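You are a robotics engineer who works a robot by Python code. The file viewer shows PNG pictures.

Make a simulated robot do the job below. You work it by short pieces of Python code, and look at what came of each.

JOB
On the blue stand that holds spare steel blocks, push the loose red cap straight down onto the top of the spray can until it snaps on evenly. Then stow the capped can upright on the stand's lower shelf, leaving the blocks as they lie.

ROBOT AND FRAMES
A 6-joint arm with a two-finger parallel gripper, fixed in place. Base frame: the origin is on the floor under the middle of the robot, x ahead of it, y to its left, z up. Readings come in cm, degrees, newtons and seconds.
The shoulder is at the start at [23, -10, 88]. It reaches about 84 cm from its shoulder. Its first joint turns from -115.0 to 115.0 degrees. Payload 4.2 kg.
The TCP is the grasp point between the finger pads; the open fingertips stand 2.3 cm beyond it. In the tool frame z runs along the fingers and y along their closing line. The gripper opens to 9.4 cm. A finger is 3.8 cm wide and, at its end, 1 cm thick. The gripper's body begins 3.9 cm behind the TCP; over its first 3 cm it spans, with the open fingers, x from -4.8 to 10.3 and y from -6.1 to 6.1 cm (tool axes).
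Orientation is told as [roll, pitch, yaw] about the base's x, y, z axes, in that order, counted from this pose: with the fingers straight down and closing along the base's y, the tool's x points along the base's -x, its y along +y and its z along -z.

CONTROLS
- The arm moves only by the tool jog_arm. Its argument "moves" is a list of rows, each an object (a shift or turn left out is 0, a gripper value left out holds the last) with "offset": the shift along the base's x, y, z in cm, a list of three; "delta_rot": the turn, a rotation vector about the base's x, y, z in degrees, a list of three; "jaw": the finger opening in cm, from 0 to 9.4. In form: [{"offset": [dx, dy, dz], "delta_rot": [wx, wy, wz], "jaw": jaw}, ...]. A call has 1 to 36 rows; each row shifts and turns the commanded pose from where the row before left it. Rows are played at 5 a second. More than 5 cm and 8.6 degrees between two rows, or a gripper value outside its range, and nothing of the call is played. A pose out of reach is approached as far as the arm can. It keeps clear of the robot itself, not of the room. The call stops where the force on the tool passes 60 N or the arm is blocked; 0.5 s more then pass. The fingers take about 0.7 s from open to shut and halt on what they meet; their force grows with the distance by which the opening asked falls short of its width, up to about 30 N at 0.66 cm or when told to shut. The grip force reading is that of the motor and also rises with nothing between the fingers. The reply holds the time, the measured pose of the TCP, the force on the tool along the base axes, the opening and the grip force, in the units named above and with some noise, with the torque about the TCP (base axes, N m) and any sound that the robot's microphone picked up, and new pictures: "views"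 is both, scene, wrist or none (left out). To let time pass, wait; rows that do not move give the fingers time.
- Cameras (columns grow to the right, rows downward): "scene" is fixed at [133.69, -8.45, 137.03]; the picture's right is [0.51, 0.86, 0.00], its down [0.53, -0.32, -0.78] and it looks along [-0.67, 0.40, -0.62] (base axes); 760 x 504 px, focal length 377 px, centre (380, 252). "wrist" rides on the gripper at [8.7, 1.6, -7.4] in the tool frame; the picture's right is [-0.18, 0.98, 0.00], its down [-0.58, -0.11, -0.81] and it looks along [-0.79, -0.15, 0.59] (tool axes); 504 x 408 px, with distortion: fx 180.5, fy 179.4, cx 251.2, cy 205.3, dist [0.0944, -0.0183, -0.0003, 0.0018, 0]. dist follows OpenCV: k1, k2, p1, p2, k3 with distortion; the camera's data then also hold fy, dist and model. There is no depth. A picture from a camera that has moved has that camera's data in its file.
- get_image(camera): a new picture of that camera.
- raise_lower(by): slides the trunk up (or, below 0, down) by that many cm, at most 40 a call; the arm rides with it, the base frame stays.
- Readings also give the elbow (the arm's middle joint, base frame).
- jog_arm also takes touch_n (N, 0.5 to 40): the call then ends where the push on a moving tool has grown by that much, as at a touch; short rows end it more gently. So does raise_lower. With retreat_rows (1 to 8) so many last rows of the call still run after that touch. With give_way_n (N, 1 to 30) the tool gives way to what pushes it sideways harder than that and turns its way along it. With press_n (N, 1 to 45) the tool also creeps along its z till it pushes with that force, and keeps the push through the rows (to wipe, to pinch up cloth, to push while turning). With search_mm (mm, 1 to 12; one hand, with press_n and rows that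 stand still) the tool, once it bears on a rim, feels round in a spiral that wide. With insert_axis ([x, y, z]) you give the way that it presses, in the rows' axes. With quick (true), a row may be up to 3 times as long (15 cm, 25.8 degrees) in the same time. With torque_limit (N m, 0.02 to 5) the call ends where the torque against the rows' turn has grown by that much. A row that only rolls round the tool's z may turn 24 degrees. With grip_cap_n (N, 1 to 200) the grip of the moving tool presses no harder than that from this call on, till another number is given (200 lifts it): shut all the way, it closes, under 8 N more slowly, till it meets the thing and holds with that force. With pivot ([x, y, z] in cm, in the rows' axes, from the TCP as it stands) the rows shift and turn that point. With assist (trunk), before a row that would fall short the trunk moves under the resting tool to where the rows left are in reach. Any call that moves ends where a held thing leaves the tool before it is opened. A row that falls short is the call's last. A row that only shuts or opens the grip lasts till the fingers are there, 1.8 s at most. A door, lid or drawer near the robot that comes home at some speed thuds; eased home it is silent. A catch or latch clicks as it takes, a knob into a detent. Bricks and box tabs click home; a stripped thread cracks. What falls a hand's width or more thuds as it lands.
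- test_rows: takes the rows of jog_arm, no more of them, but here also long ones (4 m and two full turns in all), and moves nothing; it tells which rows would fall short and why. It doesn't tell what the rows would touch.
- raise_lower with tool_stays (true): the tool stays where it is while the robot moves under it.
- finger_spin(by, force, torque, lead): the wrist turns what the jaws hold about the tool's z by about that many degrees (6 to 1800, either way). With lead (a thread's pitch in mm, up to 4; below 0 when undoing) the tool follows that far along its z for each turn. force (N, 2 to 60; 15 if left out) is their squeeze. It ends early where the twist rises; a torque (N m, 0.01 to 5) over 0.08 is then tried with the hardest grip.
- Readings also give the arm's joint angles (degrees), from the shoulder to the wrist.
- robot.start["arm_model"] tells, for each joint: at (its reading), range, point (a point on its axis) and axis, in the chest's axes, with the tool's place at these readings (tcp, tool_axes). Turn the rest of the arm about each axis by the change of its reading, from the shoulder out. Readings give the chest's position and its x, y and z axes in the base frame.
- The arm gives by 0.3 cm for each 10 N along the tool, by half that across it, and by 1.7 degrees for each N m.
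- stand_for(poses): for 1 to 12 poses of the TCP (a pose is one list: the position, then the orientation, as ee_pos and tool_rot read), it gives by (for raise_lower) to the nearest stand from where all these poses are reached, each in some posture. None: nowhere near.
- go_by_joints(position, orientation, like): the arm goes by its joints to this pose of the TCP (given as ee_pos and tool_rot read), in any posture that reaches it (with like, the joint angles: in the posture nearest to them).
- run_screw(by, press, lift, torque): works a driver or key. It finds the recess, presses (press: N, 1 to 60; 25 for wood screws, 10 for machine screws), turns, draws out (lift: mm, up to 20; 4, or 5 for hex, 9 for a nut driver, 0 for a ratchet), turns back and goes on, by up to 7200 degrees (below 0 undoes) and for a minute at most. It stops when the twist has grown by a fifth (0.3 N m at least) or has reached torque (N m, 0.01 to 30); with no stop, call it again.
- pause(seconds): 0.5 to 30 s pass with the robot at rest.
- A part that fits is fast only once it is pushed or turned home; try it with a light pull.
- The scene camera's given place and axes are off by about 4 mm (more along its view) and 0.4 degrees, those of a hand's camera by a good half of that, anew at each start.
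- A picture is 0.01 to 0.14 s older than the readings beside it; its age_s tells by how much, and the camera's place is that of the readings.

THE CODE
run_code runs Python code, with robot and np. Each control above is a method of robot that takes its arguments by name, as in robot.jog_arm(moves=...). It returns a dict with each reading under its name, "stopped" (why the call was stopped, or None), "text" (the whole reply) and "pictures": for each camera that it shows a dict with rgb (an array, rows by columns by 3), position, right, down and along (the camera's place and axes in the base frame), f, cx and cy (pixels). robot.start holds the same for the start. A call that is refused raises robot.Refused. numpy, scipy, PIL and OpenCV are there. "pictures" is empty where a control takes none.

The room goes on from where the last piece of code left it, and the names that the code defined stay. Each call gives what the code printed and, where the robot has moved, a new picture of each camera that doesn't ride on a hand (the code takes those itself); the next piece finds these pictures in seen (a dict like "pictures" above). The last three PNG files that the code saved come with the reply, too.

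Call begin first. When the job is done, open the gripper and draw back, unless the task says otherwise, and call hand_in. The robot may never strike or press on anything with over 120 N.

Request:
begin()

```text
The code runs in /workdir/runs/start0.
time_s: 0.0
ee_pos: [53.69, 27.24, 110.46]
tool_rot: [0.1, 0.0, 0.0]
wrist_force: [-1.2, -0.7, -0.1]
torque: [-0.01, -0.03, -0.03]
opening: 9.4
grip_force: 0.0
joint angles: [-50.5, 26.7, 0.0, 50.4, 0.0, 103.0, 50.5]
elbow: [35.13, 4.61, 117.71]
trunk travel left (down, up): [-47.5, 51.5]
chest position: [23.06, -0.06, 87.92]
chest axes: [[1.0, 0.0004, 0.0], [-0.0004, 1.0, 0.0], [0.0, 0.0, 1.0]]
at 0 s; pictures: scene
```

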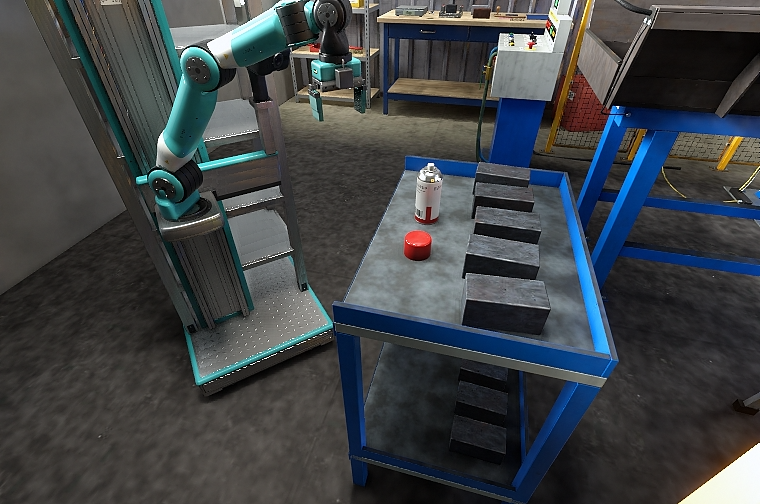

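```python
from PIL import Image
import cv2, json
print({k:v for k,v in robot.start.items() if k not in ('pictures','text')})
print(robot.start['pictures'].keys())
def save(p,name,crop=None,s=2):
    im=Image.fromarray(p['rgb'] if isinstance(p,dict) else p)
    if crop: im=im.crop(crop)
    im=im.resize((int(im.width*s),int(im.height*s)),Image.LANCZOS); im.save(name)
r=robot.get_image(camera='wrist')
w=r['pictures']['wrist']; print({k:v for k,v in w.items() if k!='rgb'})
save(w,'w.png')
sc=robot.start['pictures']['scene']; print({k:v for k,v in sc.items() if k!='rgb'})
save(sc,'s.png',(320,130,640,504),3)
```

```text
{'stopped': None, 'time_s': 0.0, 'ee_pos': [53.69, 27.24, 110.46], 'tool_rot': [0.1, 0.0, 0.0], 'wrist_force': [-1.2, -0.7, -0.1], 'torque': [-0.01, -0.03, -0.03], 'opening': 9.4, 'grip_force': 0.0, 'joint angles': [-50.5, 26.7, 0.0, 50.4, 0.0, 103.0, 50.5], 'elbow': [35.13, 4.61, 117.71], 'trunk travel left (down, up)': [-47.5, 51.5], 'chest position': [23.06, -0.06, 87.92], 'chest axes': [[1.0, 0.0004, 0.0], [-0.0004, 1.0, 0.0], [0.0, 0.0, 1.0]], 'arm_model': {'at': [-50.55, 26.68, 0.0, 50.37, 0.0, 102.95, 50.53], 'range': [[-112.0, 112.0], [-18.0, 155.0], [0.0, 0.0], [2.0, 147.0], [-84.0, 84.0], [-115.0, 115.0], [-172.0, 172.0]], 'point': [[0.0, -10.0, -9.99], [0.0, -10.0, 0.01], [2.99, -6.36, 9.38], [12.05, 4.65, 29.63], [26.03, 21.63, 38.43], [30.74, 27.36, 40.14], [30.74, 27.36, 33.14]], 'axis': [[0.0, 0.0, -1.0], [-0.7722, 0.6354, 0.0], [0.0, 0.0, 0.0], [-0.7722, 0.6354, 0.0], [0.1425, 0.1731, -0.9746], [-0.7722, 0.6354, 0.0], [0.0, 0.0, -1.0]], 'slides': [False, False, False, False, False, False, False], 'tcp': [30.74, 27.36, 22.44], 'tool_axes': [[-1.0, -0.0004, 0.0], [-0.0004, 1.0, 0.0], [0.0, 0.0, -1.0]]}}
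dict_keys(['scene', 'wrist'])
{'position': array([ 45.06,  28.92, 117.83]), 'right': array([ 0.1841,  0.9829, -0.    ]), 'down': array([ 0.582 , -0.1089,  0.8059]), 'along': array([ 0.7921, -0.1483, -0.5922]), 'f': 180.5, 'cx': 251.2, 'cy': 205.3, 'fy': 179.4, 'dist': array([ 0.0944, -0.0183, -0.0003,  0.0018,  0.    ]), 'model': 'radial', 'age_s': 0.034}
{'position': array([133.69,  -8.45, 137.03]), 'right': array([0.5107, 0.8598, 0.    ]), 'down': array([ 0.5333, -0.3167, -0.7844]), 'along': array([-0.6744,  0.4006, -0.6203]), 'f': 377.3, 'cx': 380.0, 'cy': 252.0, 'age_s': 0.021}
at 0 s; pictures: w.png, s.png
```

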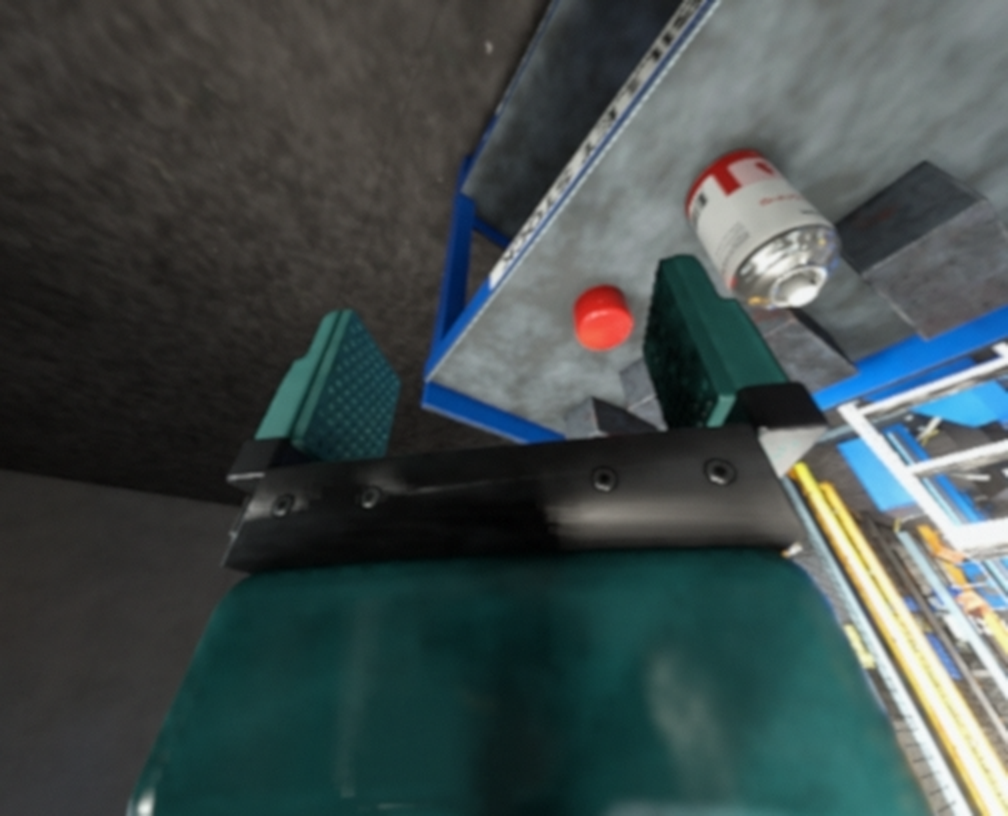

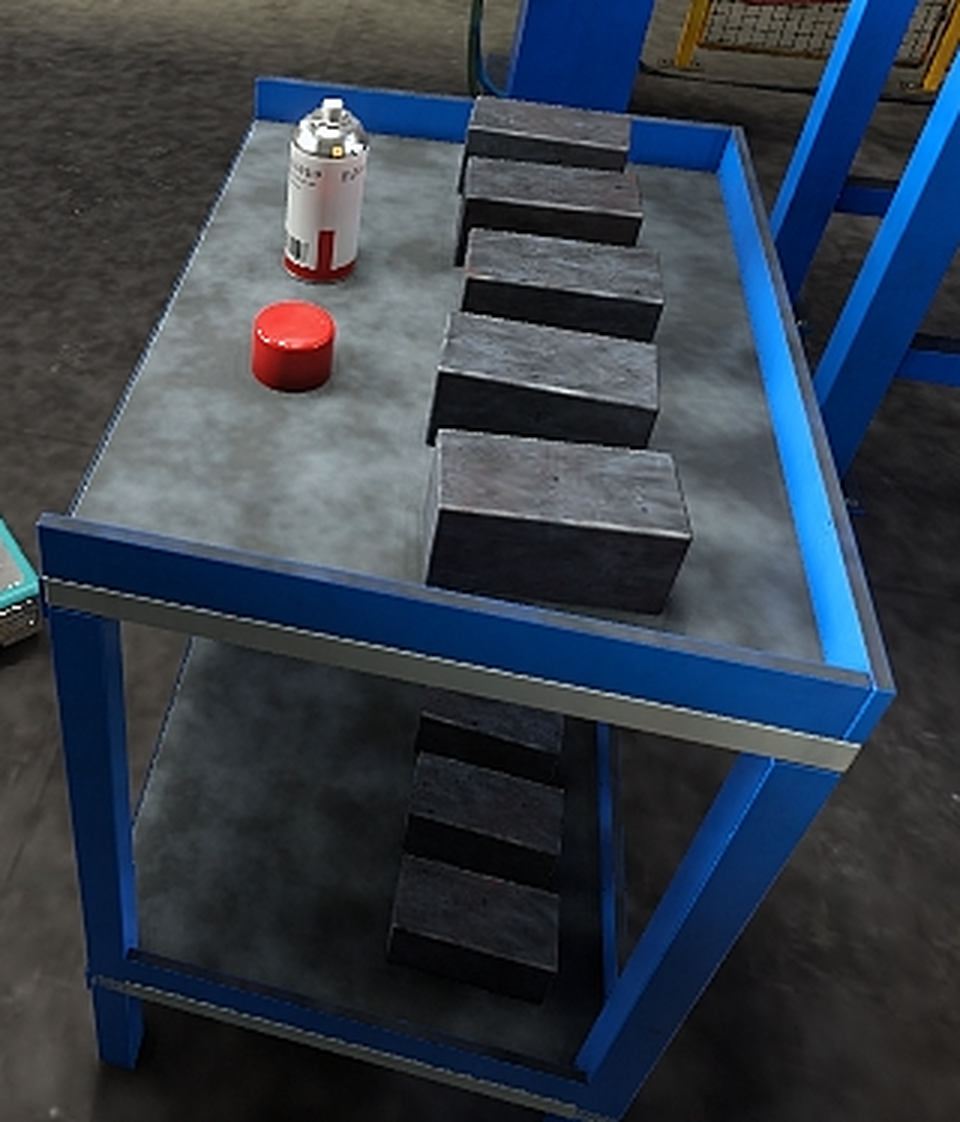

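```python
from scipy.spatial.transform import Rotation as Rot
def ray(p,u,v):
    if 'dist' in p:
        K=np.array([[p['f'],0,p['cx']],[0,p['fy'],p['cy']],[0,0,1]])
        x,y=cv2.undistortPointsIter(np.array([[[u,v]]],float),K,np.array(p['dist']),None,None,(3,100,1e-9))[0,0]
    else: x,y=(u-p['cx'])/p['f'],(v-p['cy'])/p['f']
    d=p['along']+x*p['right']+y*p['down']
    return np.array(p['position']),d/np.linalg.norm(d)
def proj(p,X):
    X=np.atleast_2d(X)-p['position']
    c=np.stack([X@p['right'],X@p['down'],X@p['along']],1)
    x,y=c[:,0]/c[:,2],c[:,1]/c[:,2]
    if 'dist' in p:
        k1,k2,p1,p2,k3=p['dist']; r2=x*x+y*y; g=1+k1*r2+k2*r2**2+k3*r2**3
        x,y=x*g+2*p1*x*y+p2*(r2+2*x*x),y*g+p1*(r2+2*y*y)+2*p2*x*y
    return np.stack([p['f']*x+p['cx'],p.get('fy',p['f'])*y+p['cy']],1)
def tri(*rs):
    A=np.zeros((3,3));b=np.zeros(3)
    for o,d in rs:
        M=np.eye(3)-np.outer(d,d);A+=M;b+=M@o
    X=np.linalg.solve(A,b)
    return X.round(2),[round(float(np.linalg.norm(np.cross(X-o,d))),2) for o,d in rs]
def onz(p,u,v,z):
    o,d=ray(p,u,v); return (o+d*(z-o[2])/d[2]).round(2)
S=lambda u,v:(320+u/3,130+v/3)
print('cap top',tri(ray(sc,*S(293,325)),ray(w,604/2,323/2)))
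print('nozzle',tri(ray(sc,*S(333,103)),ray(w,800/2,293/2)))
print('corner rim',tri(ray(sc,*S(42,515)),ray(w,423/2,403/2)))
print('corner',tri(ray(sc,*S(70,520)),ray(w,428/2,378/2)))
print('leg floor',onz(sc,*S(120,1068),0))
```

```text
cap top (array([75.86, 35.87, 83.71]), [0.44, 0.44])
nozzle (array([65.29, 46.55, 95.68]), [0.45, 0.45])
corner rim (array([85.36,  9.61, 84.73]), [0.35, 0.35])
corner (array([83.61, 11.43, 81.68]), [1.09, 1.09])
leg floor [87.79 11.19  0.  ]
at 0 s; pictures: none, as the robot has not moved
```

```python
for n,uv,z in [('front near',(70,520),80),('front far',(253,122),80),('back far rim',(740,127),84.5),('back near rim',(893,692),84.5),('front near rim',(42,515),84.5),('front far rim',(257,78),84.5),
 ('canbase front',(320,282),80),('capbase front',(293,390),80),('blk1',(427,583),80),('blk1',(665,612),80),('blk2',(427,443),80),('blk4',(456,263),80)]:
    print(n,onz(sc,*S(*uv),z))
for z in (15,20,25,30,35):
    print(z,[onz(sc,*S(*uv),z) for uv in [(135,840),(190,645),(90,980),(388,958),(540,1000),(417,745)]])
for uv in [(428,378),(500,283),(715,0)]: print(onz(w,uv[0]/2,uv[1]/2,80))
```

```text
front near [82.59 13.04 80.  ]
front far [38.08 57.82 80.  ]
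back far rim [71.96 94.7  84.5 ]
back near rim [121.33  44.38  84.5 ]
front near rim [85.31 10.   84.5 ]
front far rim [36.88 58.93 84.5 ]
canbase front [67.66 45.37 80.  ]
capbase front [78.88 34.5  80.  ]
blk1 [99.6  30.59 80.  ]
blk1 [109.19  42.05  80.  ]
blk2 [89.1  39.52 80.  ]
blk4 [71.52 57.95 80.  ]
15 [array([73.06, 21.62, 15.  ]), array([52.94, 41.06, 15.  ]), array([84.01, 10.27, 15.  ]), array([97.97, 38.08, 15.  ]), array([109.13,  48.75,  15.  ]), array([79.94, 57.14, 15.  ])]
20 [array([75.55, 20.39, 20.  ]), array([56.24, 39.03, 20.  ]), array([86.05,  9.5 , 20.  ]), array([99.44, 36.17, 20.  ]), array([110.14,  46.4 ,  20.  ]), array([82.14, 54.45, 20.  ])]
25 [array([78.03, 19.16, 25.  ]), array([59.55, 37.01, 25.  ]), array([88.09,  8.74, 25.  ]), array([100.9 ,  34.27,  25.  ]), array([111.14,  44.06,  25.  ]), array([84.35, 51.77, 25.  ])]
30 [array([80.51, 17.92, 30.  ]), array([62.86, 34.98, 30.  ]), array([90.12,  7.97, 30.  ]), array([102.36,  32.36,  30.  ]), array([112.15,  41.72,  30.  ]), array([86.55, 49.08, 30.  ])]
35 [array([83.  , 16.69, 35.  ]), array([66.17, 32.95, 35.  ]), array([92.16,  7.2 , 35.  ]), array([103.83,  30.46,  35.  ]), array([113.16,  39.37,  35.  ]), array([88.75, 46.39, 35.  ])]
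[84.97  9.57 80.  ]
[70.39 23.88 80.  ]
[52.56 41.87 80.  ]
at 0 s; pictures: none, as the robot has not moved
```

```python
R0=np.diag([-1.,1,-1])
def Rm(rpy): return Rot.from_euler('xyz',rpy,degrees=True).as_matrix()@R0
def rpy_of(R): return Rot.from_matrix(R@R0.T).as_euler('xyz',degrees=True)
last=dict(robot.start)
def show(r):
    print({k:r[k] for k in ('time_s','ee_pos','tool_rot','wrist_force','torque','opening','grip_force','joint angles','elbow','stopped') if k in r})
def upd(r,pr=True):
    global last
    last=r
    if pr: show(r)
    for l in r['text'].split('\n'):
        if any(s in l.lower() for s in ('sound','click','thud','short','snap','heard')): print('  >>',l)
    return r
def rows_to(pos,rpy=None,jaw=None,step=3.,astep=6.,frm=None):
    p0,r0=(np.array(last['ee_pos']),last['tool_rot']) if frm is None else (np.array(frm[0]),frm[1])
    d=np.array(pos,float)-p0
    rv=np.zeros(3) if rpy is None else Rot.from_matrix(Rm(rpy)@Rm(r0).T).as_rotvec(degrees=True)
    n=max(1,int(np.ceil(max(np.linalg.norm(d)/step,np.linalg.norm(rv)/astep))))
    rows=[{'offset':(d/n).tolist(),'delta_rot':(rv/n).tolist()} for _ in range(n)]
    if jaw is not None:
        for x in rows: x['jaw']=jaw
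    return rows
def go(pos,rpy=None,jaw=None,step=3.,astep=6.,pr=True,**k):
    return upd(robot.jog_arm(moves=rows_to(pos,rpy,jaw,step,astep),**k),pr)
def wp(): return robot.get_image(camera='wrist')['pictures']['wrist']
def sp(): return robot.get_image(camera='scene')['pictures']['scene']
go([66,36,108],[0,0,45])
A1=wp(); save(A1,'a1.png')
go([74,34,96],[0,0,45])
A2=wp(); save(A2,'a2.png')
```

```text
{'time_s': 1.2, 'ee_pos': [58.04, 30.39, 109.52], 'tool_rot': [0.0, 0.1, 16.0], 'wrist_force': [0.6, 0.7, -0.4], 'torque': [-0.01, 0.0, -0.02], 'opening': 9.4, 'grip_force': 0.3, 'joint angles': [-49.1, 44.6, 0.0, 19.7, 0.2, 115.8, 32.9], 'elbow': [40.84, 10.39, 110.4], 'stopped': None}
  >> out of reach, approached as far as the arm can: row 3 (row 3: joint 5 at its end (1 is at the shoulder); short by 0.4 cm and 1.0 degrees)
{'time_s': 1.9, 'ee_pos': [59.93, 30.61, 107.69], 'tool_rot': [0.2, -0.1, 19.2], 'wrist_force': [-0.3, 0.0, 0.1], 'torque': [0.02, -0.01, 0.02], 'opening': 9.4, 'grip_force': 0.1, 'joint angles': [-47.8, 48.9, 0.0, 14.6, 0.3, 116.3, 28.3], 'elbow': [42.41, 11.41, 108.5], 'stopped': None}
  >> out of reach, approached as far as the arm can: row 2 (row 2: joint 5 at its end (1 is at the shoulder); short by 2.6 cm and 4.0 degrees)
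at 2 s; pictures: scene, a1.png, a2.png
```

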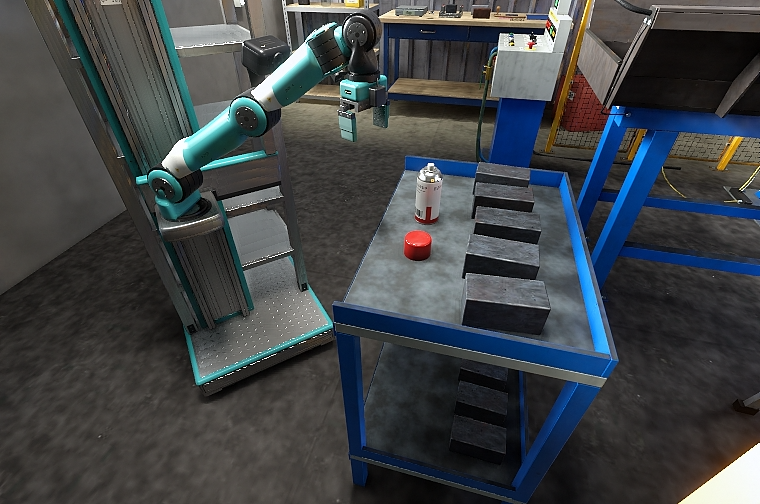

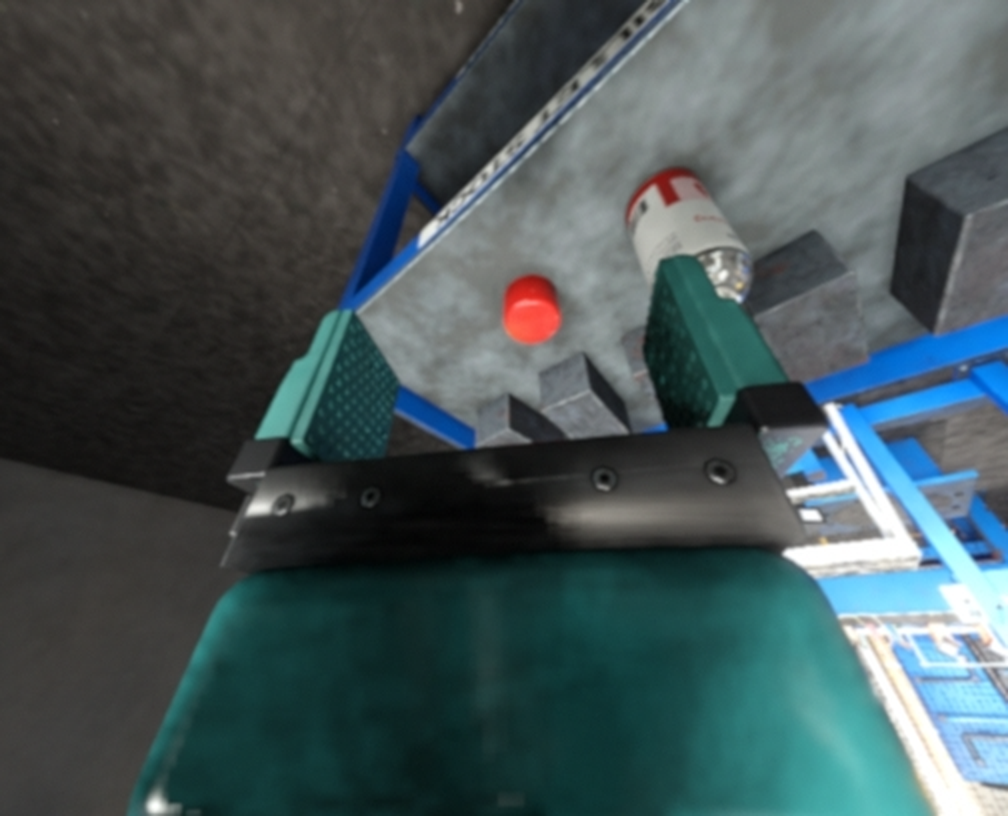

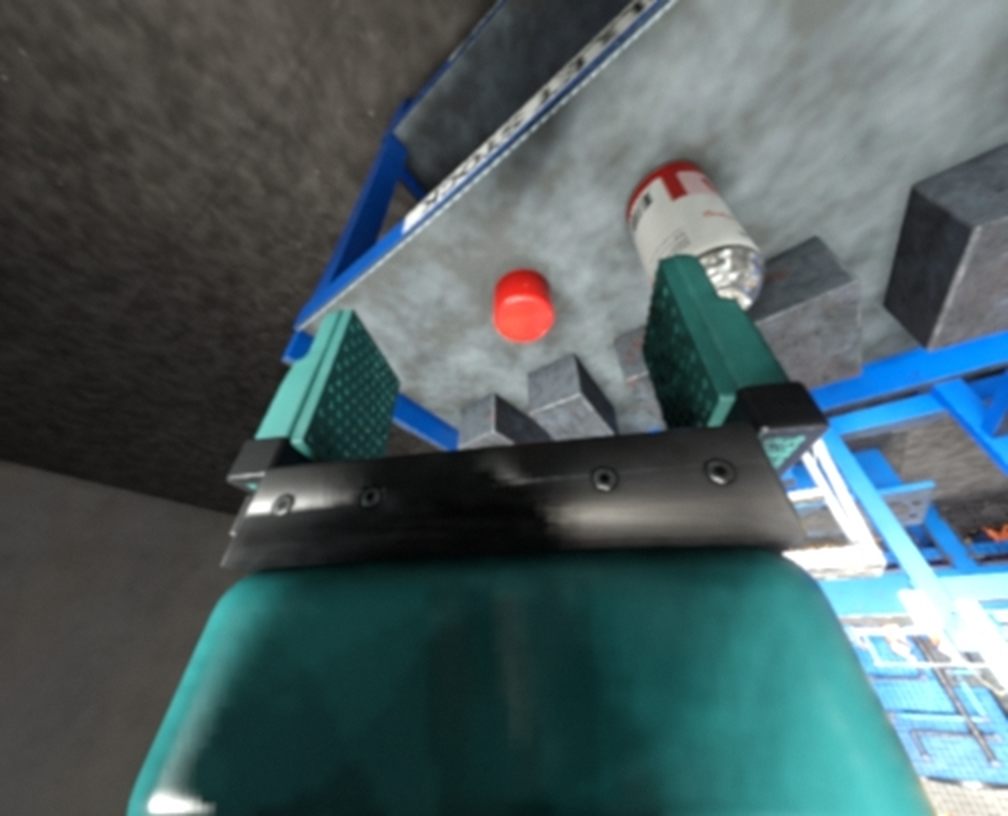

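```python
upd(robot.raise_lower(by=17))
rows=rows_to([68,29,100],[0,-25,41])
print(robot.test_rows(moves=rows)['text'])
print(robot.stand_for(poses=[[76,36,83.5,0,-25,41],[65.3,46.5,95,0,-25,53],[65.3,46.5,103,0,-25,53]]))
```

```text
{'time_s': 4.5, 'ee_pos': [59.91, 30.79, 124.64], 'tool_rot': [0.2, -0.3, 19.5], 'wrist_force': [-0.5, -0.2, 0.2], 'torque': [0.03, 0.0, -0.02], 'opening': 9.4, 'grip_force': 0.1, 'joint angles': [-47.9, 48.4, 0.0, 15.6, -0.1, 115.8, 28.5], 'elbow': [42.34, 11.17, 125.56], 'stopped': None}
would fall short: row 4, 5, 6, 7, 8, 9 (row 4: joint 4 at its end (1 is at the shoulder); short by 0.5 cm and 1.0 degrees; another posture of the arm reaches the last pose; with assist the robot looks for a place from which the rows are in reach)
{'stopped': None, 'text': 'by: None', 'by': None, 'pictures': {}}
at 4 s; pictures: scene
```

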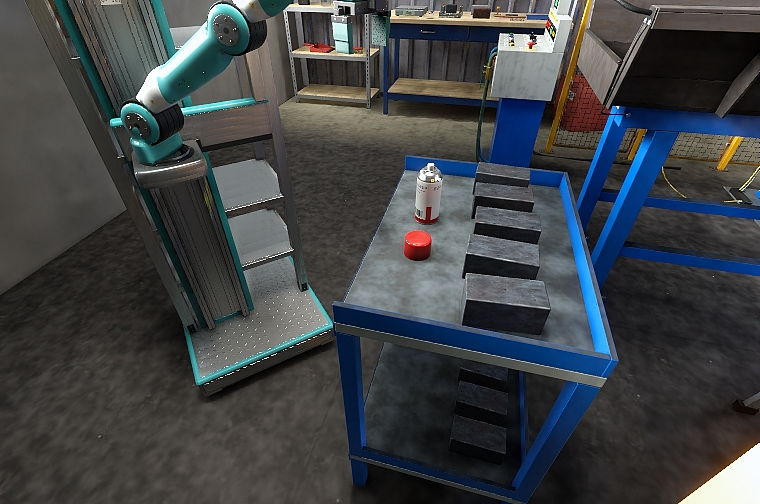

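```python
from scipy.optimize import least_squares
am=robot.start['arm_model']
AT=np.array(am['at']);PT=np.array(am['point']);AX=np.array(am['axis']);RG=np.array(am['range'])
J=[0,1,3,4,5,6]
def fk(q,chest=None,full=False):
    chest=np.array(last['chest position'] if chest is None else chest)
    R=np.eye(3);t=np.zeros(3);pts=[]
    for i in J:
        pts.append(R@PT[i]+t+chest)
        Ri=Rot.from_rotvec(AX[i]/np.linalg.norm(AX[i])*(q[i]-AT[i]),degrees=True).as_matrix()
        t=t+R@(PT[i]-Ri@PT[i]);R=R@Ri
    p=R@np.array(am['tcp'])+t+chest; Rt=R@np.array(am['tool_axes']).T
    return (p,Rt,pts) if full else (p,Rt)
def ik(pos,rpy,q0=None,cz=None):
    q0=np.array(last['joint angles'] if q0 is None else q0,float)
    ch=np.array(last['chest position']); 
    if cz is not None: ch[2]=cz
    Rt=Rm(rpy) if np.shape(rpy)==(3,) else rpy
    def f(x):
        q=np.zeros(7);q[J]=x;p,R=fk(q,ch)
        return np.r_[p-pos,Rot.from_matrix(R@Rt.T).as_rotvec(degrees=True)*0.5]
    s=least_squares(f,np.clip(q0[J],RG[J,0]+.01,RG[J,1]-.01),bounds=(RG[J,0],RG[J,1]))
    q=np.zeros(7);q[J]=s.x
    return q.round(1),round(float(np.linalg.norm(s.fun)),2)
p,R=fk(last['joint angles']);print(p,rpy_of(R),last['chest position'])
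for P in [([68,29,100],[0,-25,41]),([76,36,83.5],[0,-25,41]),([65.3,46.5,95],[0,-25,53]),([65.3,46.5,103],[0,-25,53]),([65.3,46.5,103],[0,-35,53])]:
    print(P,ik(*P), robot.stand_for(poses=[P[0]+P[1]])['text'])
```

```text
[ 59.70160977  30.76407011 124.64709664] [ 0.05687375 -0.19665214 19.49277233] [22.88, 0.01, 104.96]
([68, 29, 100], [0, -25, 41]) (array([-40.8,  37.9,   0. ,  86. ,  -0.1,  31.1,  -0.1]), 0.0) by: 0.0
([76, 36, 83.5], [0, -25, 41]) (array([-40.9,  71.7,   0. ,  49.5,  -0.1,  33.8,  -0.1]), 0.0) by: 0.0
([65.3, 46.5, 95], [0, -25, 53]) (array([-53.1,  62.4,   0. ,  47. ,   0.1,  45.5,   0.1]), 0.0) by: None
([65.3, 46.5, 103], [0, -25, 53]) (array([-53.1,  59.3,   0. ,  38.7,   0.1,  57.1,   0. ]), 0.0) by: None
([65.3, 46.5, 103], [0, -35, 53]) (array([-53.1,  52.1,   0. ,  55.8,   0.1,  37.1,   0. ]), 0.0) by: 10.0
at 4 s; pictures: scene
```

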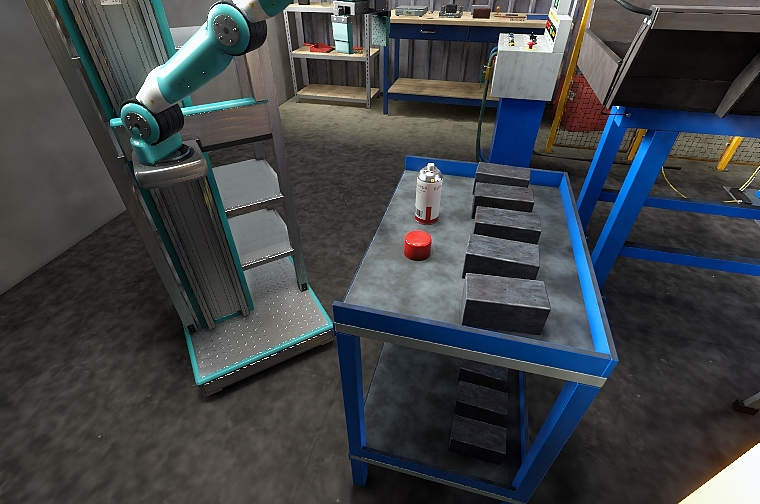

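```python
def path(*poses,**k):
    rows=[];frm=(last['ee_pos'],last['tool_rot'])
    for pos,rpy in poses:
        rows+=rows_to(pos,rpy,frm=frm,**k);frm=(pos,rpy)
    return rows
def test(*poses):
    rows=path(*poses,step=30,astep=60); print(len(rows),robot.test_rows(moves=rows)['text'])
P0=([58,24,116],[0,-10,41])
test(P0)
test(P0,([68,29,100],[0,-25,41]))
test(P0,([68,29,100],[0,-25,41]),([76,36,83.5],[0,-25,41]))
for pit in (-25,-30,-35,-45):
  for yaw in (45,53):
    print(pit,yaw);test(P0,([68,29,100],[0,-25,41]),([65.3,46.5,103],[0,pit,yaw]),([65.3,46.5,94],[0,pit,yaw]))
save(seen['scene'],'s.png',(60,0,400,400),2.5)
```

```text
1 would fall short: row 1 (row 1: joint 4 at its end (1 is at the shoulder); short by 3.9 cm and 8.0 degrees; another posture of the arm reaches the last pose; with assist the robot looks for a place from which the rows are in reach)
2 would fall short: row 1, 2 (row 1: joint 4 at its end (1 is at the shoulder); short by 3.9 cm and 8.0 degrees; another posture of the arm reaches the last pose; with assist the robot looks for a place from which the rows are in reach)
3 would fall short: row 1, 2, 3 (row 1: joint 4 at its end (1 is at the shoulder); short by 3.9 cm and 8.0 degrees; another posture of the arm reaches the last pose; with assist the robot looks for a place from which the rows are in reach)
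-25 45
4 would fall short: row 1, 2, 3, 4 (row 1: joint 4 at its end (1 is at the shoulder); short by 3.9 cm and 8.0 degrees; another posture of the arm reaches the last pose; with assist the robot looks for a place from which the rows are in reach)
-25 53
4 would fall short: row 1, 2, 3, 4 (row 1: joint 4 at its end (1 is at the shoulder); short by 3.9 cm and 8.0 degrees; another posture of the arm reaches the last pose; with assist the robot looks for a place from which the rows are in reach)
-30 45
4 would fall short: row 1, 2, 3, 4 (row 1: joint 4 at its end (1 is at the shoulder); short by 3.9 cm and 8.0 degrees; another posture of the arm reaches the last pose; with assist the robot looks for a place from which the rows are in reach)
-30 53
4 would fall short: row 1, 2, 3, 4 (row 1: joint 4 at its end (1 is at the shoulder); short by 3.9 cm and 8.0 degrees; another posture of the arm reaches the last pose; with assist the robot looks for a place from which the rows are in reach)
-35 45
4 would fall short: row 1, 2, 3, 4 (row 1: joint 4 at its end (1 is at the shoulder); short by 3.9 cm and 8.0 degrees; another posture of the arm reaches the last pose; with assist the robot looks for a place from which the rows are in reach)
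-35 53
4 would fall short: row 1, 2, 3, 4 (row 1: joint 4 at its end (1 is at the shoulder); short by 3.9 cm and 8.0 degrees; another posture of the arm reaches the last pose; with assist the robot looks for a place from which the rows are in reach)
-45 45
4 would fall short: row 1, 2, 3, 4 (row 1: joint 4 at its end (1 is at the shoulder); short by 3.9 cm and 8.0 degrees; another posture of the arm reaches the last pose; with assist the robot looks for a place from which the rows are in reach)
-45 53
4 would fall short: row 1, 2, 3, 4 (row 1: joint 4 at its end (1 is at the shoulder); short by 3.9 cm and 8.0 degrees; another posture of the arm reaches the last pose; with assist the robot looks for a place from which the rows are in reach)
at 4 s; pictures: scene, s.png
```

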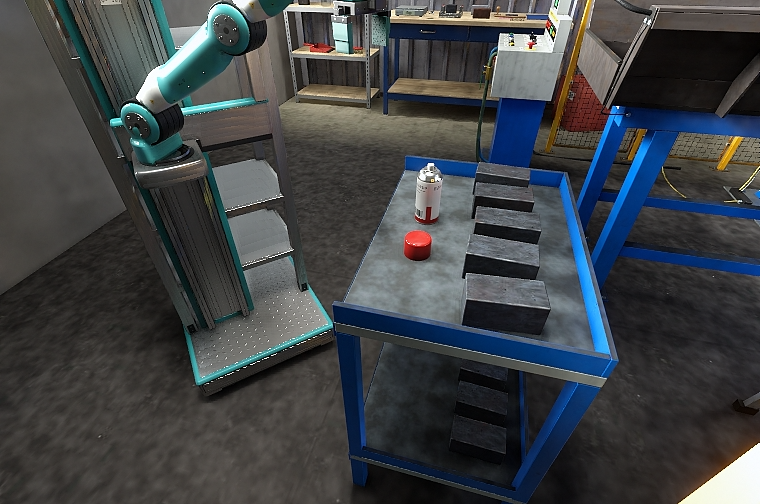

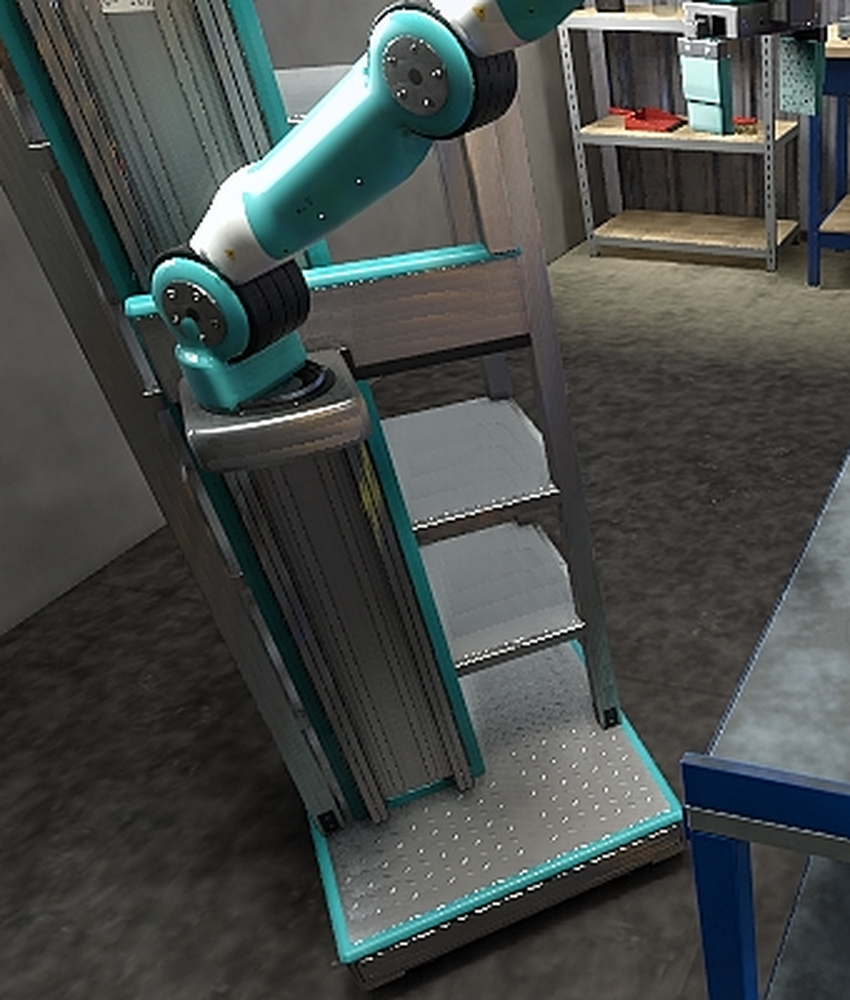

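```python
print(ik(*P0))
for off,rot in [([0,0,0],[0,0,0]),([0,0,-5],[0,0,0]),([0,0,-15],[0,0,0]),([-5,-5,0],[0,0,0]),([-5,-5,-10],[0,0,0]),([0,0,0],[0,0,20]),([0,0,0],[7,-7,0]),([0,0,0],[-7,7,0]),([0,0,-10],[7,-7,0]),([0,0,-10],[14,-14,0])]:
    R=Rot.from_rotvec(rot,degrees=True).as_matrix()@Rm(last['tool_rot'])
    print(off,rot,robot.test_rows(moves=[{'offset':off,'delta_rot':rot}])['text'],ik(np.array(last['ee_pos'])+off,R))
print(rows_to(*P0,step=30,astep=60))
```

```text
(array([-44.5,  18.9,   0. ,  84.2,   1.6,  66.9,   2. ]), 0.0)
[0, 0, 0] [0, 0, 0] every row is in reach (array([-4.78e+01,  4.80e+01,  0.00e+00,  1.65e+01,  1.00e-01,  1.15e+02,
        2.82e+01]), 0.09)
[0, 0, -5] [0, 0, 0] every row is in reach (array([-47.8,  38.4,   0. ,  45. ,   0.3,  96.3,  28. ]), 0.0)
[0, 0, -15] [0, 0, 0] every row is in reach (array([-47.7,  36.9,   0. ,  66.1,  -0.1,  76.7,  28.4]), 0.0)
[-5, -5, 0] [0, 0, 0] every row is in reach (array([-48.2,  23.8,   0. ,  60.3,   0.3,  95.5,  28.4]), 0.0)
[-5, -5, -10] [0, 0, 0] every row is in reach (array([-48.1,  22.7,   0. ,  80.4,  -0.1,  76.5,  28.8]), 0.0)
[0, 0, 0] [0, 0, 20] would fall short: row 1 (row 1: the arm would meet the robot's body; short by 0.1 cm and 8.0 degrees; the last pose is in reach with the trunk moved by 10.0 cm; with assist the robot looks for a place from which the rows are in reach) (array([-47.8,  48. ,   0. ,  16.6,   0.4, 115. ,   7.9]), 0.1)
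[0, 0, 0] [7, -7, 0] every row is in reach (array([-46.7,  33.6,   0. ,  44.4,  -8.3,  91.7,  35.5]), 0.0)
[0, 0, 0] [-7, 7, 0] would fall short: row 1 (row 1: joint 5 at its end (1 is at the shoulder); short by 0.1 cm and 9.0 degrees; the last pose is in reach with the trunk moved by 5.0 cm; with assist the robot looks for a place from which the rows are in reach) (array([-47.8,  44.4,   0. ,  27. ,   1.1, 115. ,  27.3]), 2.76)
[0, 0, -10] [7, -7, 0] every row is in reach (array([-48.1,  30.2,   0. ,  69. ,   1.5,  70.6,  27.1]), 0.0)
[0, 0, -10] [14, -14, 0] would fall short: row 1 (row 1: joint 4 at its end (1 is at the shoulder); short by 3.7 cm and 8.0 degrees; another posture of the arm reaches the last pose; with assist the robot looks for a place from which the rows are in reach) (array([-48.4,  24.8,   0. ,  79.1,   2. ,  55.9,  27. ]), 0.0)
[{'offset': [-1.9099999999999966, -6.789999999999999, -8.64], 'delta_rot': [4.742000384806803, -8.529439499011934, 21.43038650595502]}]
at 4 s; pictures: scene
```

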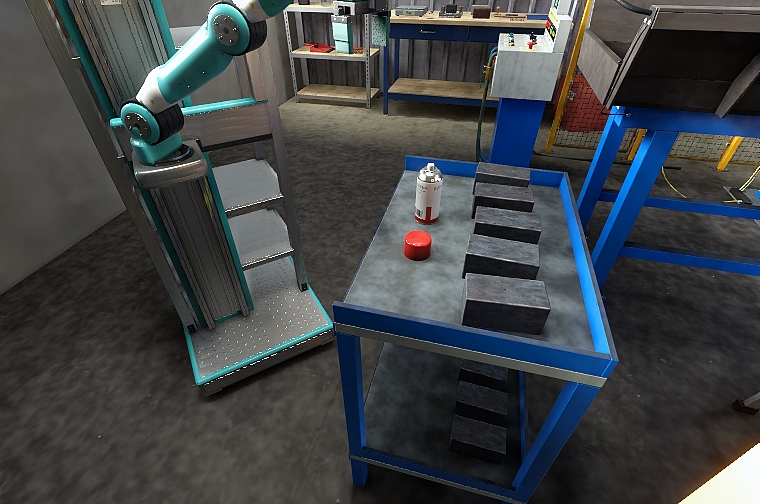

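```python
def jpath(q1,n=8):
    q0=np.array(last['joint angles'])
    for s in np.linspace(0,1,n):
        p,R,pts=fk(q0+(np.array(q1)-q0)*s,full=True); print(p.round(1),R[:,2].round(2),'elbow',pts[2].round(0),'wrist',pts[4].round(0))
T=([66,27.5,108],[0,-25,41])
q,e=ik(*T);print(q,e);jpath(q)
upd(robot.go_by_joints(position=T[0],orientation=T[1],like=q.tolist()))
test(([68,29,100],[0,-25,41]),([76,36,83.5],[0,-25,41]))
for pit in (-25,-30,-35,-45):
  for yaw in (45,53):
    print(pit,yaw);test(([65.3,46.5,103],[0,pit,yaw]),([65.3,46.5,94],[0,pit,yaw]))
A3=wp();save(A3,'a3.png')
```

```text
[-41.   28.7   0.   86.4   0.   39.9   0. ] 0.0
[ 59.7  30.8 124.6] [ 0.  0. -1.] elbow [ 42.  11. 125.] wrist [ 60.  31. 142.]
[ 61.7  31.6 122.6] [ 0.04  0.05 -1.  ] elbow [ 42.  10. 127.] wrist [ 61.  31. 140.]
[ 63.5  32.  120.3] [ 0.09  0.09 -0.99] elbow [ 41.   9. 128.] wrist [ 62.  30. 138.]
[ 64.8  31.9 117.9] [ 0.13  0.13 -0.98] elbow [ 41.   8. 129.] wrist [ 62.  30. 135.]
[ 65.8  31.4 115.4] [ 0.18  0.17 -0.97] elbow [ 40.   7. 131.] wrist [ 63.  28. 133.]
[ 66.3  30.5 112.9] [ 0.22  0.21 -0.95] elbow [ 40.   6. 132.] wrist [ 62.  27. 130.]
[ 66.4  29.2 110.4] [ 0.27  0.24 -0.93] elbow [ 39.   4. 133.] wrist [ 62.  25. 127.]
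[ 66.   27.5 108. ] [ 0.32  0.28 -0.91] elbow [ 38.   3. 134.] wrist [ 60.  23. 124.]
{'time_s': 7.0, 'ee_pos': [65.95, 27.45, 107.96], 'tool_rot': [0.1, -25.0, 41.2], 'wrist_force': [-0.3, 0.8, 0.1], 'torque': [-0.01, 0.01, 0.02], 'opening': 9.4, 'grip_force': 0.1, 'joint angles': [-41.0, 28.6, 0.0, 86.6, -0.1, 39.7, -0.1], 'elbow': [37.96, 2.74, 133.94], 'stopped': None}
2 every row is in reach
-25 45
2 every row is in reach
-25 53
2 every row is in reach
-30 45
2 every row is in reach
-30 53
2 every row is in reach
-35 45
2 every row is in reach
-35 53
2 every row is in reach
-45 45
2 every row is in reach
-45 53
2 every row is in reach
at 7 s; pictures: scene, a3.png
```

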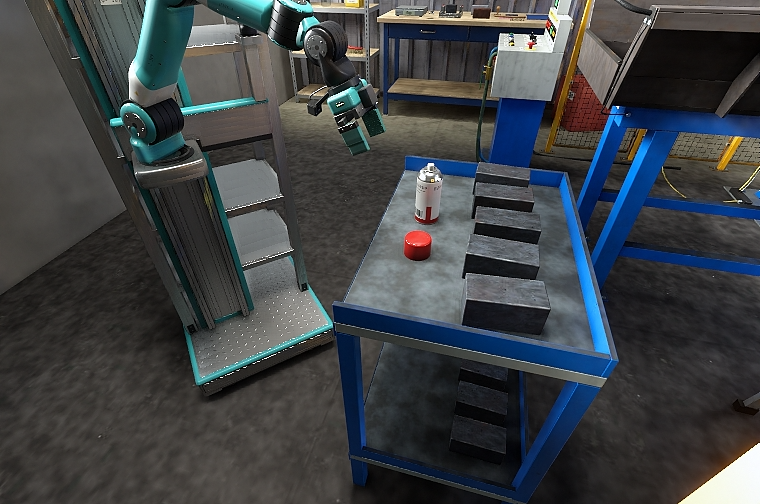

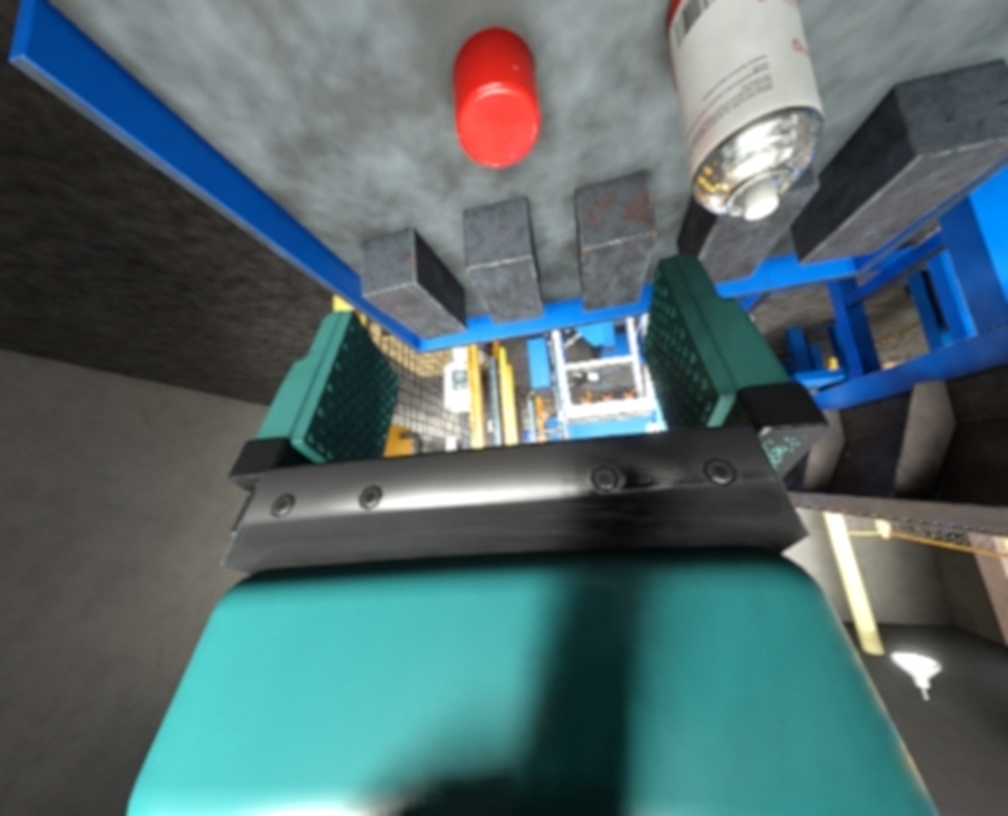

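```python
V=[]
for pos,rpy in [([58.1,36.9,104],[0,-25,53]),([58.1,36.9,93],[0,-25,53]),([69,29.5,92],[0,-25,41])]:
    go(pos,rpy); robot.pause(seconds=0.5); V.append(wp())
for i,v in enumerate(V): save(v,f'v{i}.png',(100,0,450,230),3)
```

```text
{'time_s': 8.5, 'ee_pos': [58.04, 36.84, 103.89], 'tool_rot': [-0.2, -25.0, 52.8], 'wrist_force': [-0.2, -0.7, -0.8], 'torque': [0.06, -0.03, 0.02], 'opening': 9.4, 'grip_force': 0.0, 'joint angles': [-53.5, 33.4, 0.0, 86.2, 0.7, 35.5, 0.3], 'elbow': [36.3, 7.57, 132.28], 'stopped': None}
{'time_s': 10.1, 'ee_pos': [58.17, 37.2, 93.09], 'tool_rot': [0.4, -24.9, 53.0], 'wrist_force': [0.5, 0.0, 0.2], 'torque': [0.01, -0.03, 0.03], 'opening': 9.4, 'grip_force': 0.0, 'joint angles': [-53.2, 42.9, 0.0, 91.0, -0.2, 21.3, 0.3], 'elbow': [38.69, 11.09, 128.05], 'stopped': None}
{'time_s': 12.1, 'ee_pos': [69.25, 29.31, 91.97], 'tool_rot': [-0.1, -24.8, 41.1], 'wrist_force': [-0.5, 0.4, 1.1], 'torque': [0.01, 0.0, 0.0], 'opening': 9.4, 'grip_force': 0.1, 'joint angles': [-40.4, 46.8, 0.0, 85.7, -0.2, 22.7, -0.6], 'elbow': [44.23, 8.22, 126.39], 'stopped': None}
at 13 s; pictures: scene, v0.png, v1.png, v2.png
```

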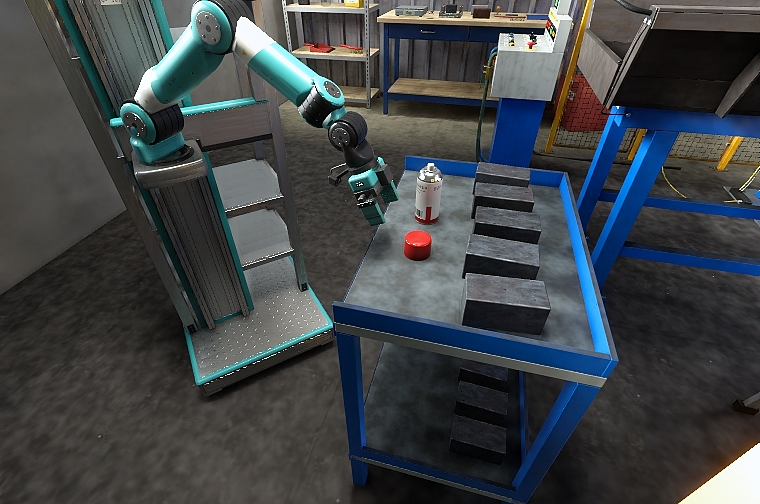

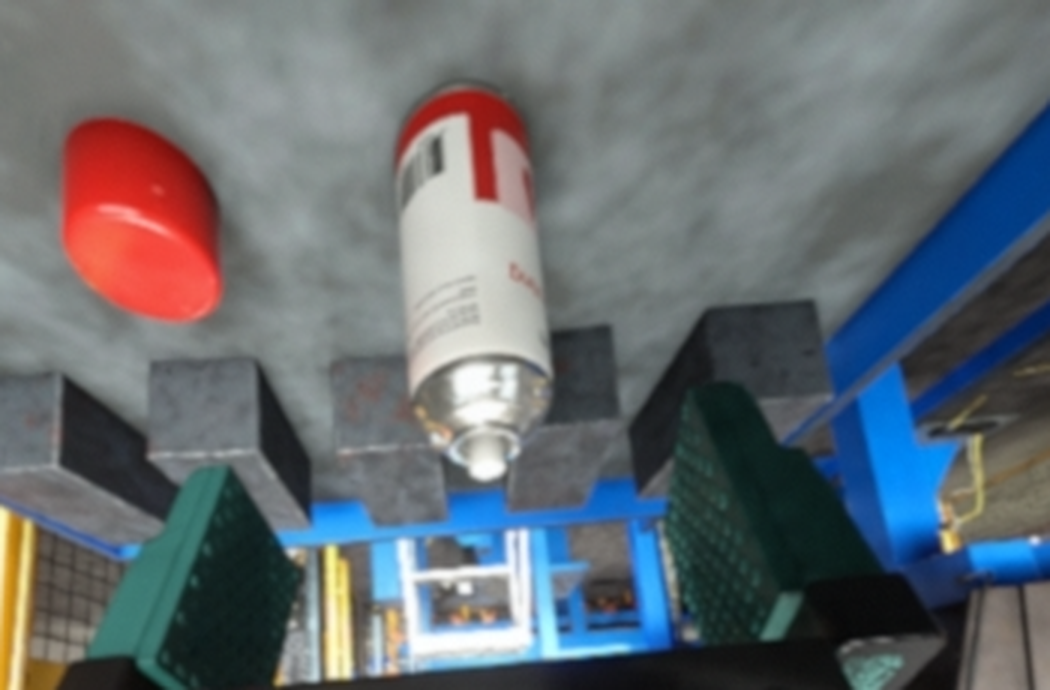

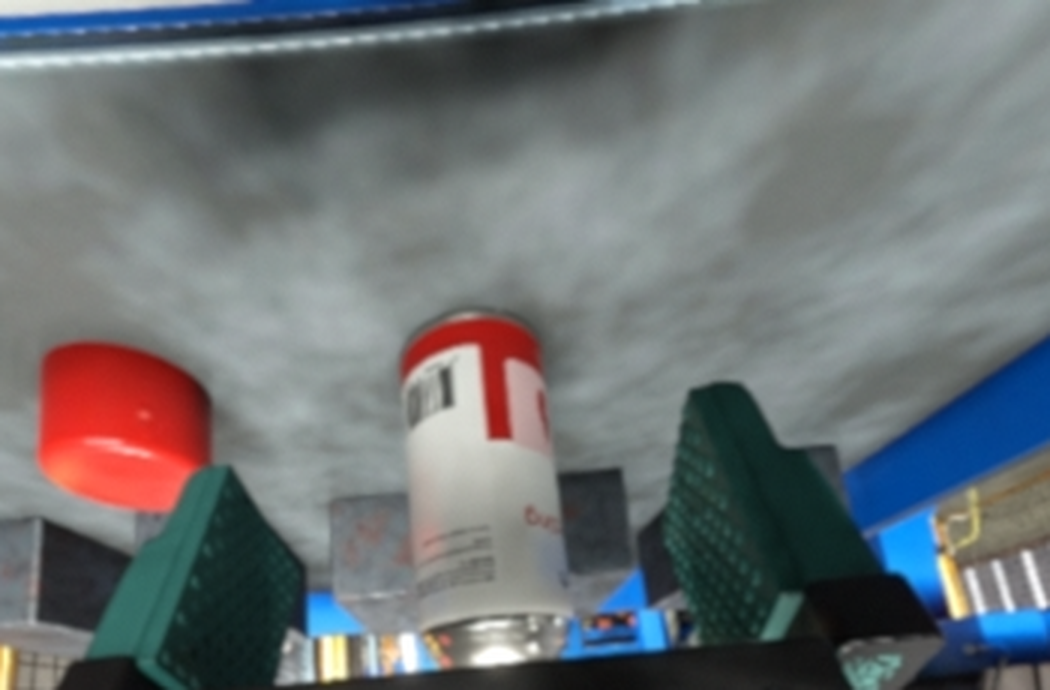

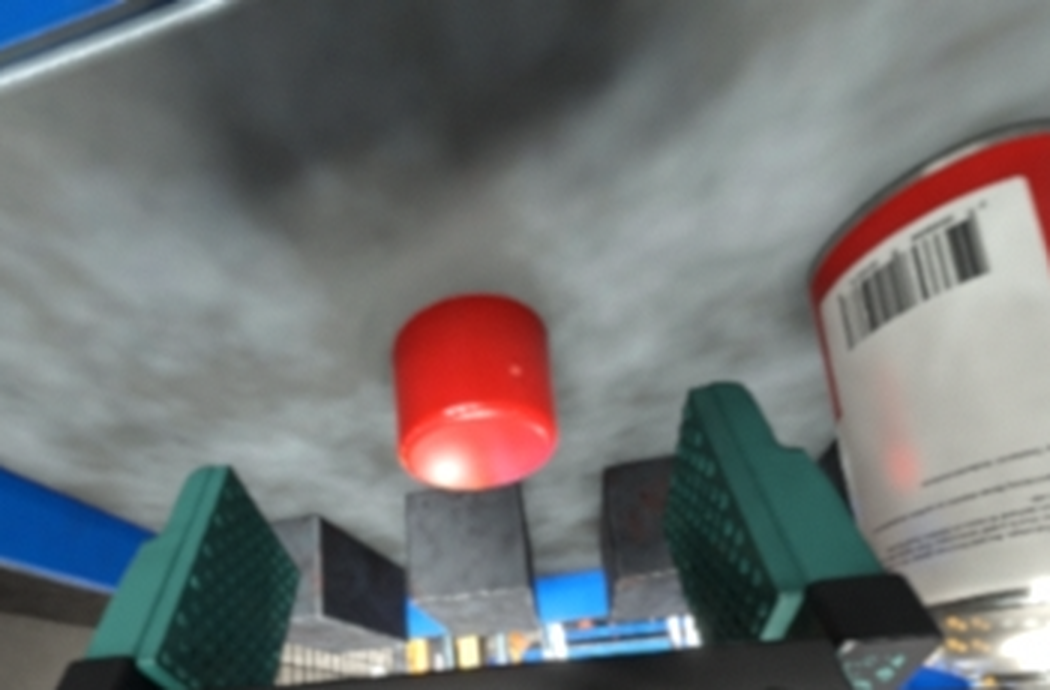

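```python
from scipy.spatial import ConvexHull
def redcontour(p,seed,up=4):
    im=cv2.resize(p['rgb'],None,fx=up,fy=up,interpolation=cv2.INTER_CUBIC).astype(float)
    m=(im[...,0]-np.maximum(im[...,1],im[...,2]))
    n,lab=cv2.connectedComponents((m>55).astype(np.uint8))
    l=lab[int(seed[1]*up),int(seed[0]*up)]
    if l==0: return None
    reg=(lab==l)
    c=max(cv2.findContours(reg.astype(np.uint8),cv2.RETR_EXTERNAL,cv2.CHAIN_APPROX_NONE)[0],key=len)[:,0].astype(float)
    return ((c+.5)/up-.5)[::4]
th=np.linspace(0,2*np.pi,90,endpoint=False)
def circ(x,y,z,r): return np.stack([x+r*np.cos(th),y+r*np.sin(th),z+0*th],1)
def capmodel(x,y,z0,z1,r,f=0.5):
    return np.vstack([circ(x,y,z0,r)]+[circ(x,y,z1-f+f*np.sin(a),r-f+f*np.cos(a)) for a in np.linspace(0,np.pi/2,4)])
def sd(P,pts):
    h=ConvexHull(P); return (pts@h.equations[:,:2].T+h.equations[:,2]).max(1)
views=[w,A1,A2,A3,V[0],V[2]]
C=[redcontour(p,proj(p,[76,36,81.5])[0]) for p in views]
def res(x,vs,cs): return np.concatenate([sd(proj(p,capmodel(*x[:5])),c)-x[5] for p,c in zip(vs,cs)])
s=least_squares(res,[76,36,80,84,2.8,0],args=(views,C),loss='soft_l1',f_scale=.5);print(s.x.round(2),s.fun.std())
for p,c in zip(views,C): print(np.round(res(s.x,[p],[c]).std(),2),end=' ')
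cs=redcontour(sc,proj(sc,[76,36,81.5])[0]);
s2=least_squares(lambda x:res([x[0],x[1],*s.x[2:4],x[2],0],[sc],[cs]),[76,36,2.8]);print('scene',s2.x.round(2),s2.fun.std())
capfit=s.x
def overlay(p,Xs,name,crop,s=4,col=(0,255,0)):
    im=np.array(Image.fromarray(p['rgb']).crop(crop).resize(((crop[2]-crop[0])*s,(crop[3]-crop[1])*s),Image.LANCZOS))
    for X in Xs:
        for u,v in proj(p,X): cv2.circle(im,(int((u+.5-crop[0])*s),int((v+.5-crop[1])*s)),1,col,-1)
    if name: Image.fromarray(im).save(name)
    return im
overlay(V[2],[capmodel(*capfit[:5])],'o1.png',(190,70,330,190),6)
save(V[0],'o2.png',(210,10,310,180),6)
save(A3,'o3.png',(310,0,440,130),7)
```

```text
[76.31 35.45 79.67 84.26  3.14  0.42] 1.6087193328163207
0.68 0.48 0.62 1.05 0.71 2.82 scene [75.   36.72  2.94] 1.7868362506848725
at 13 s; pictures: o1.png, o2.png, o3.png
```

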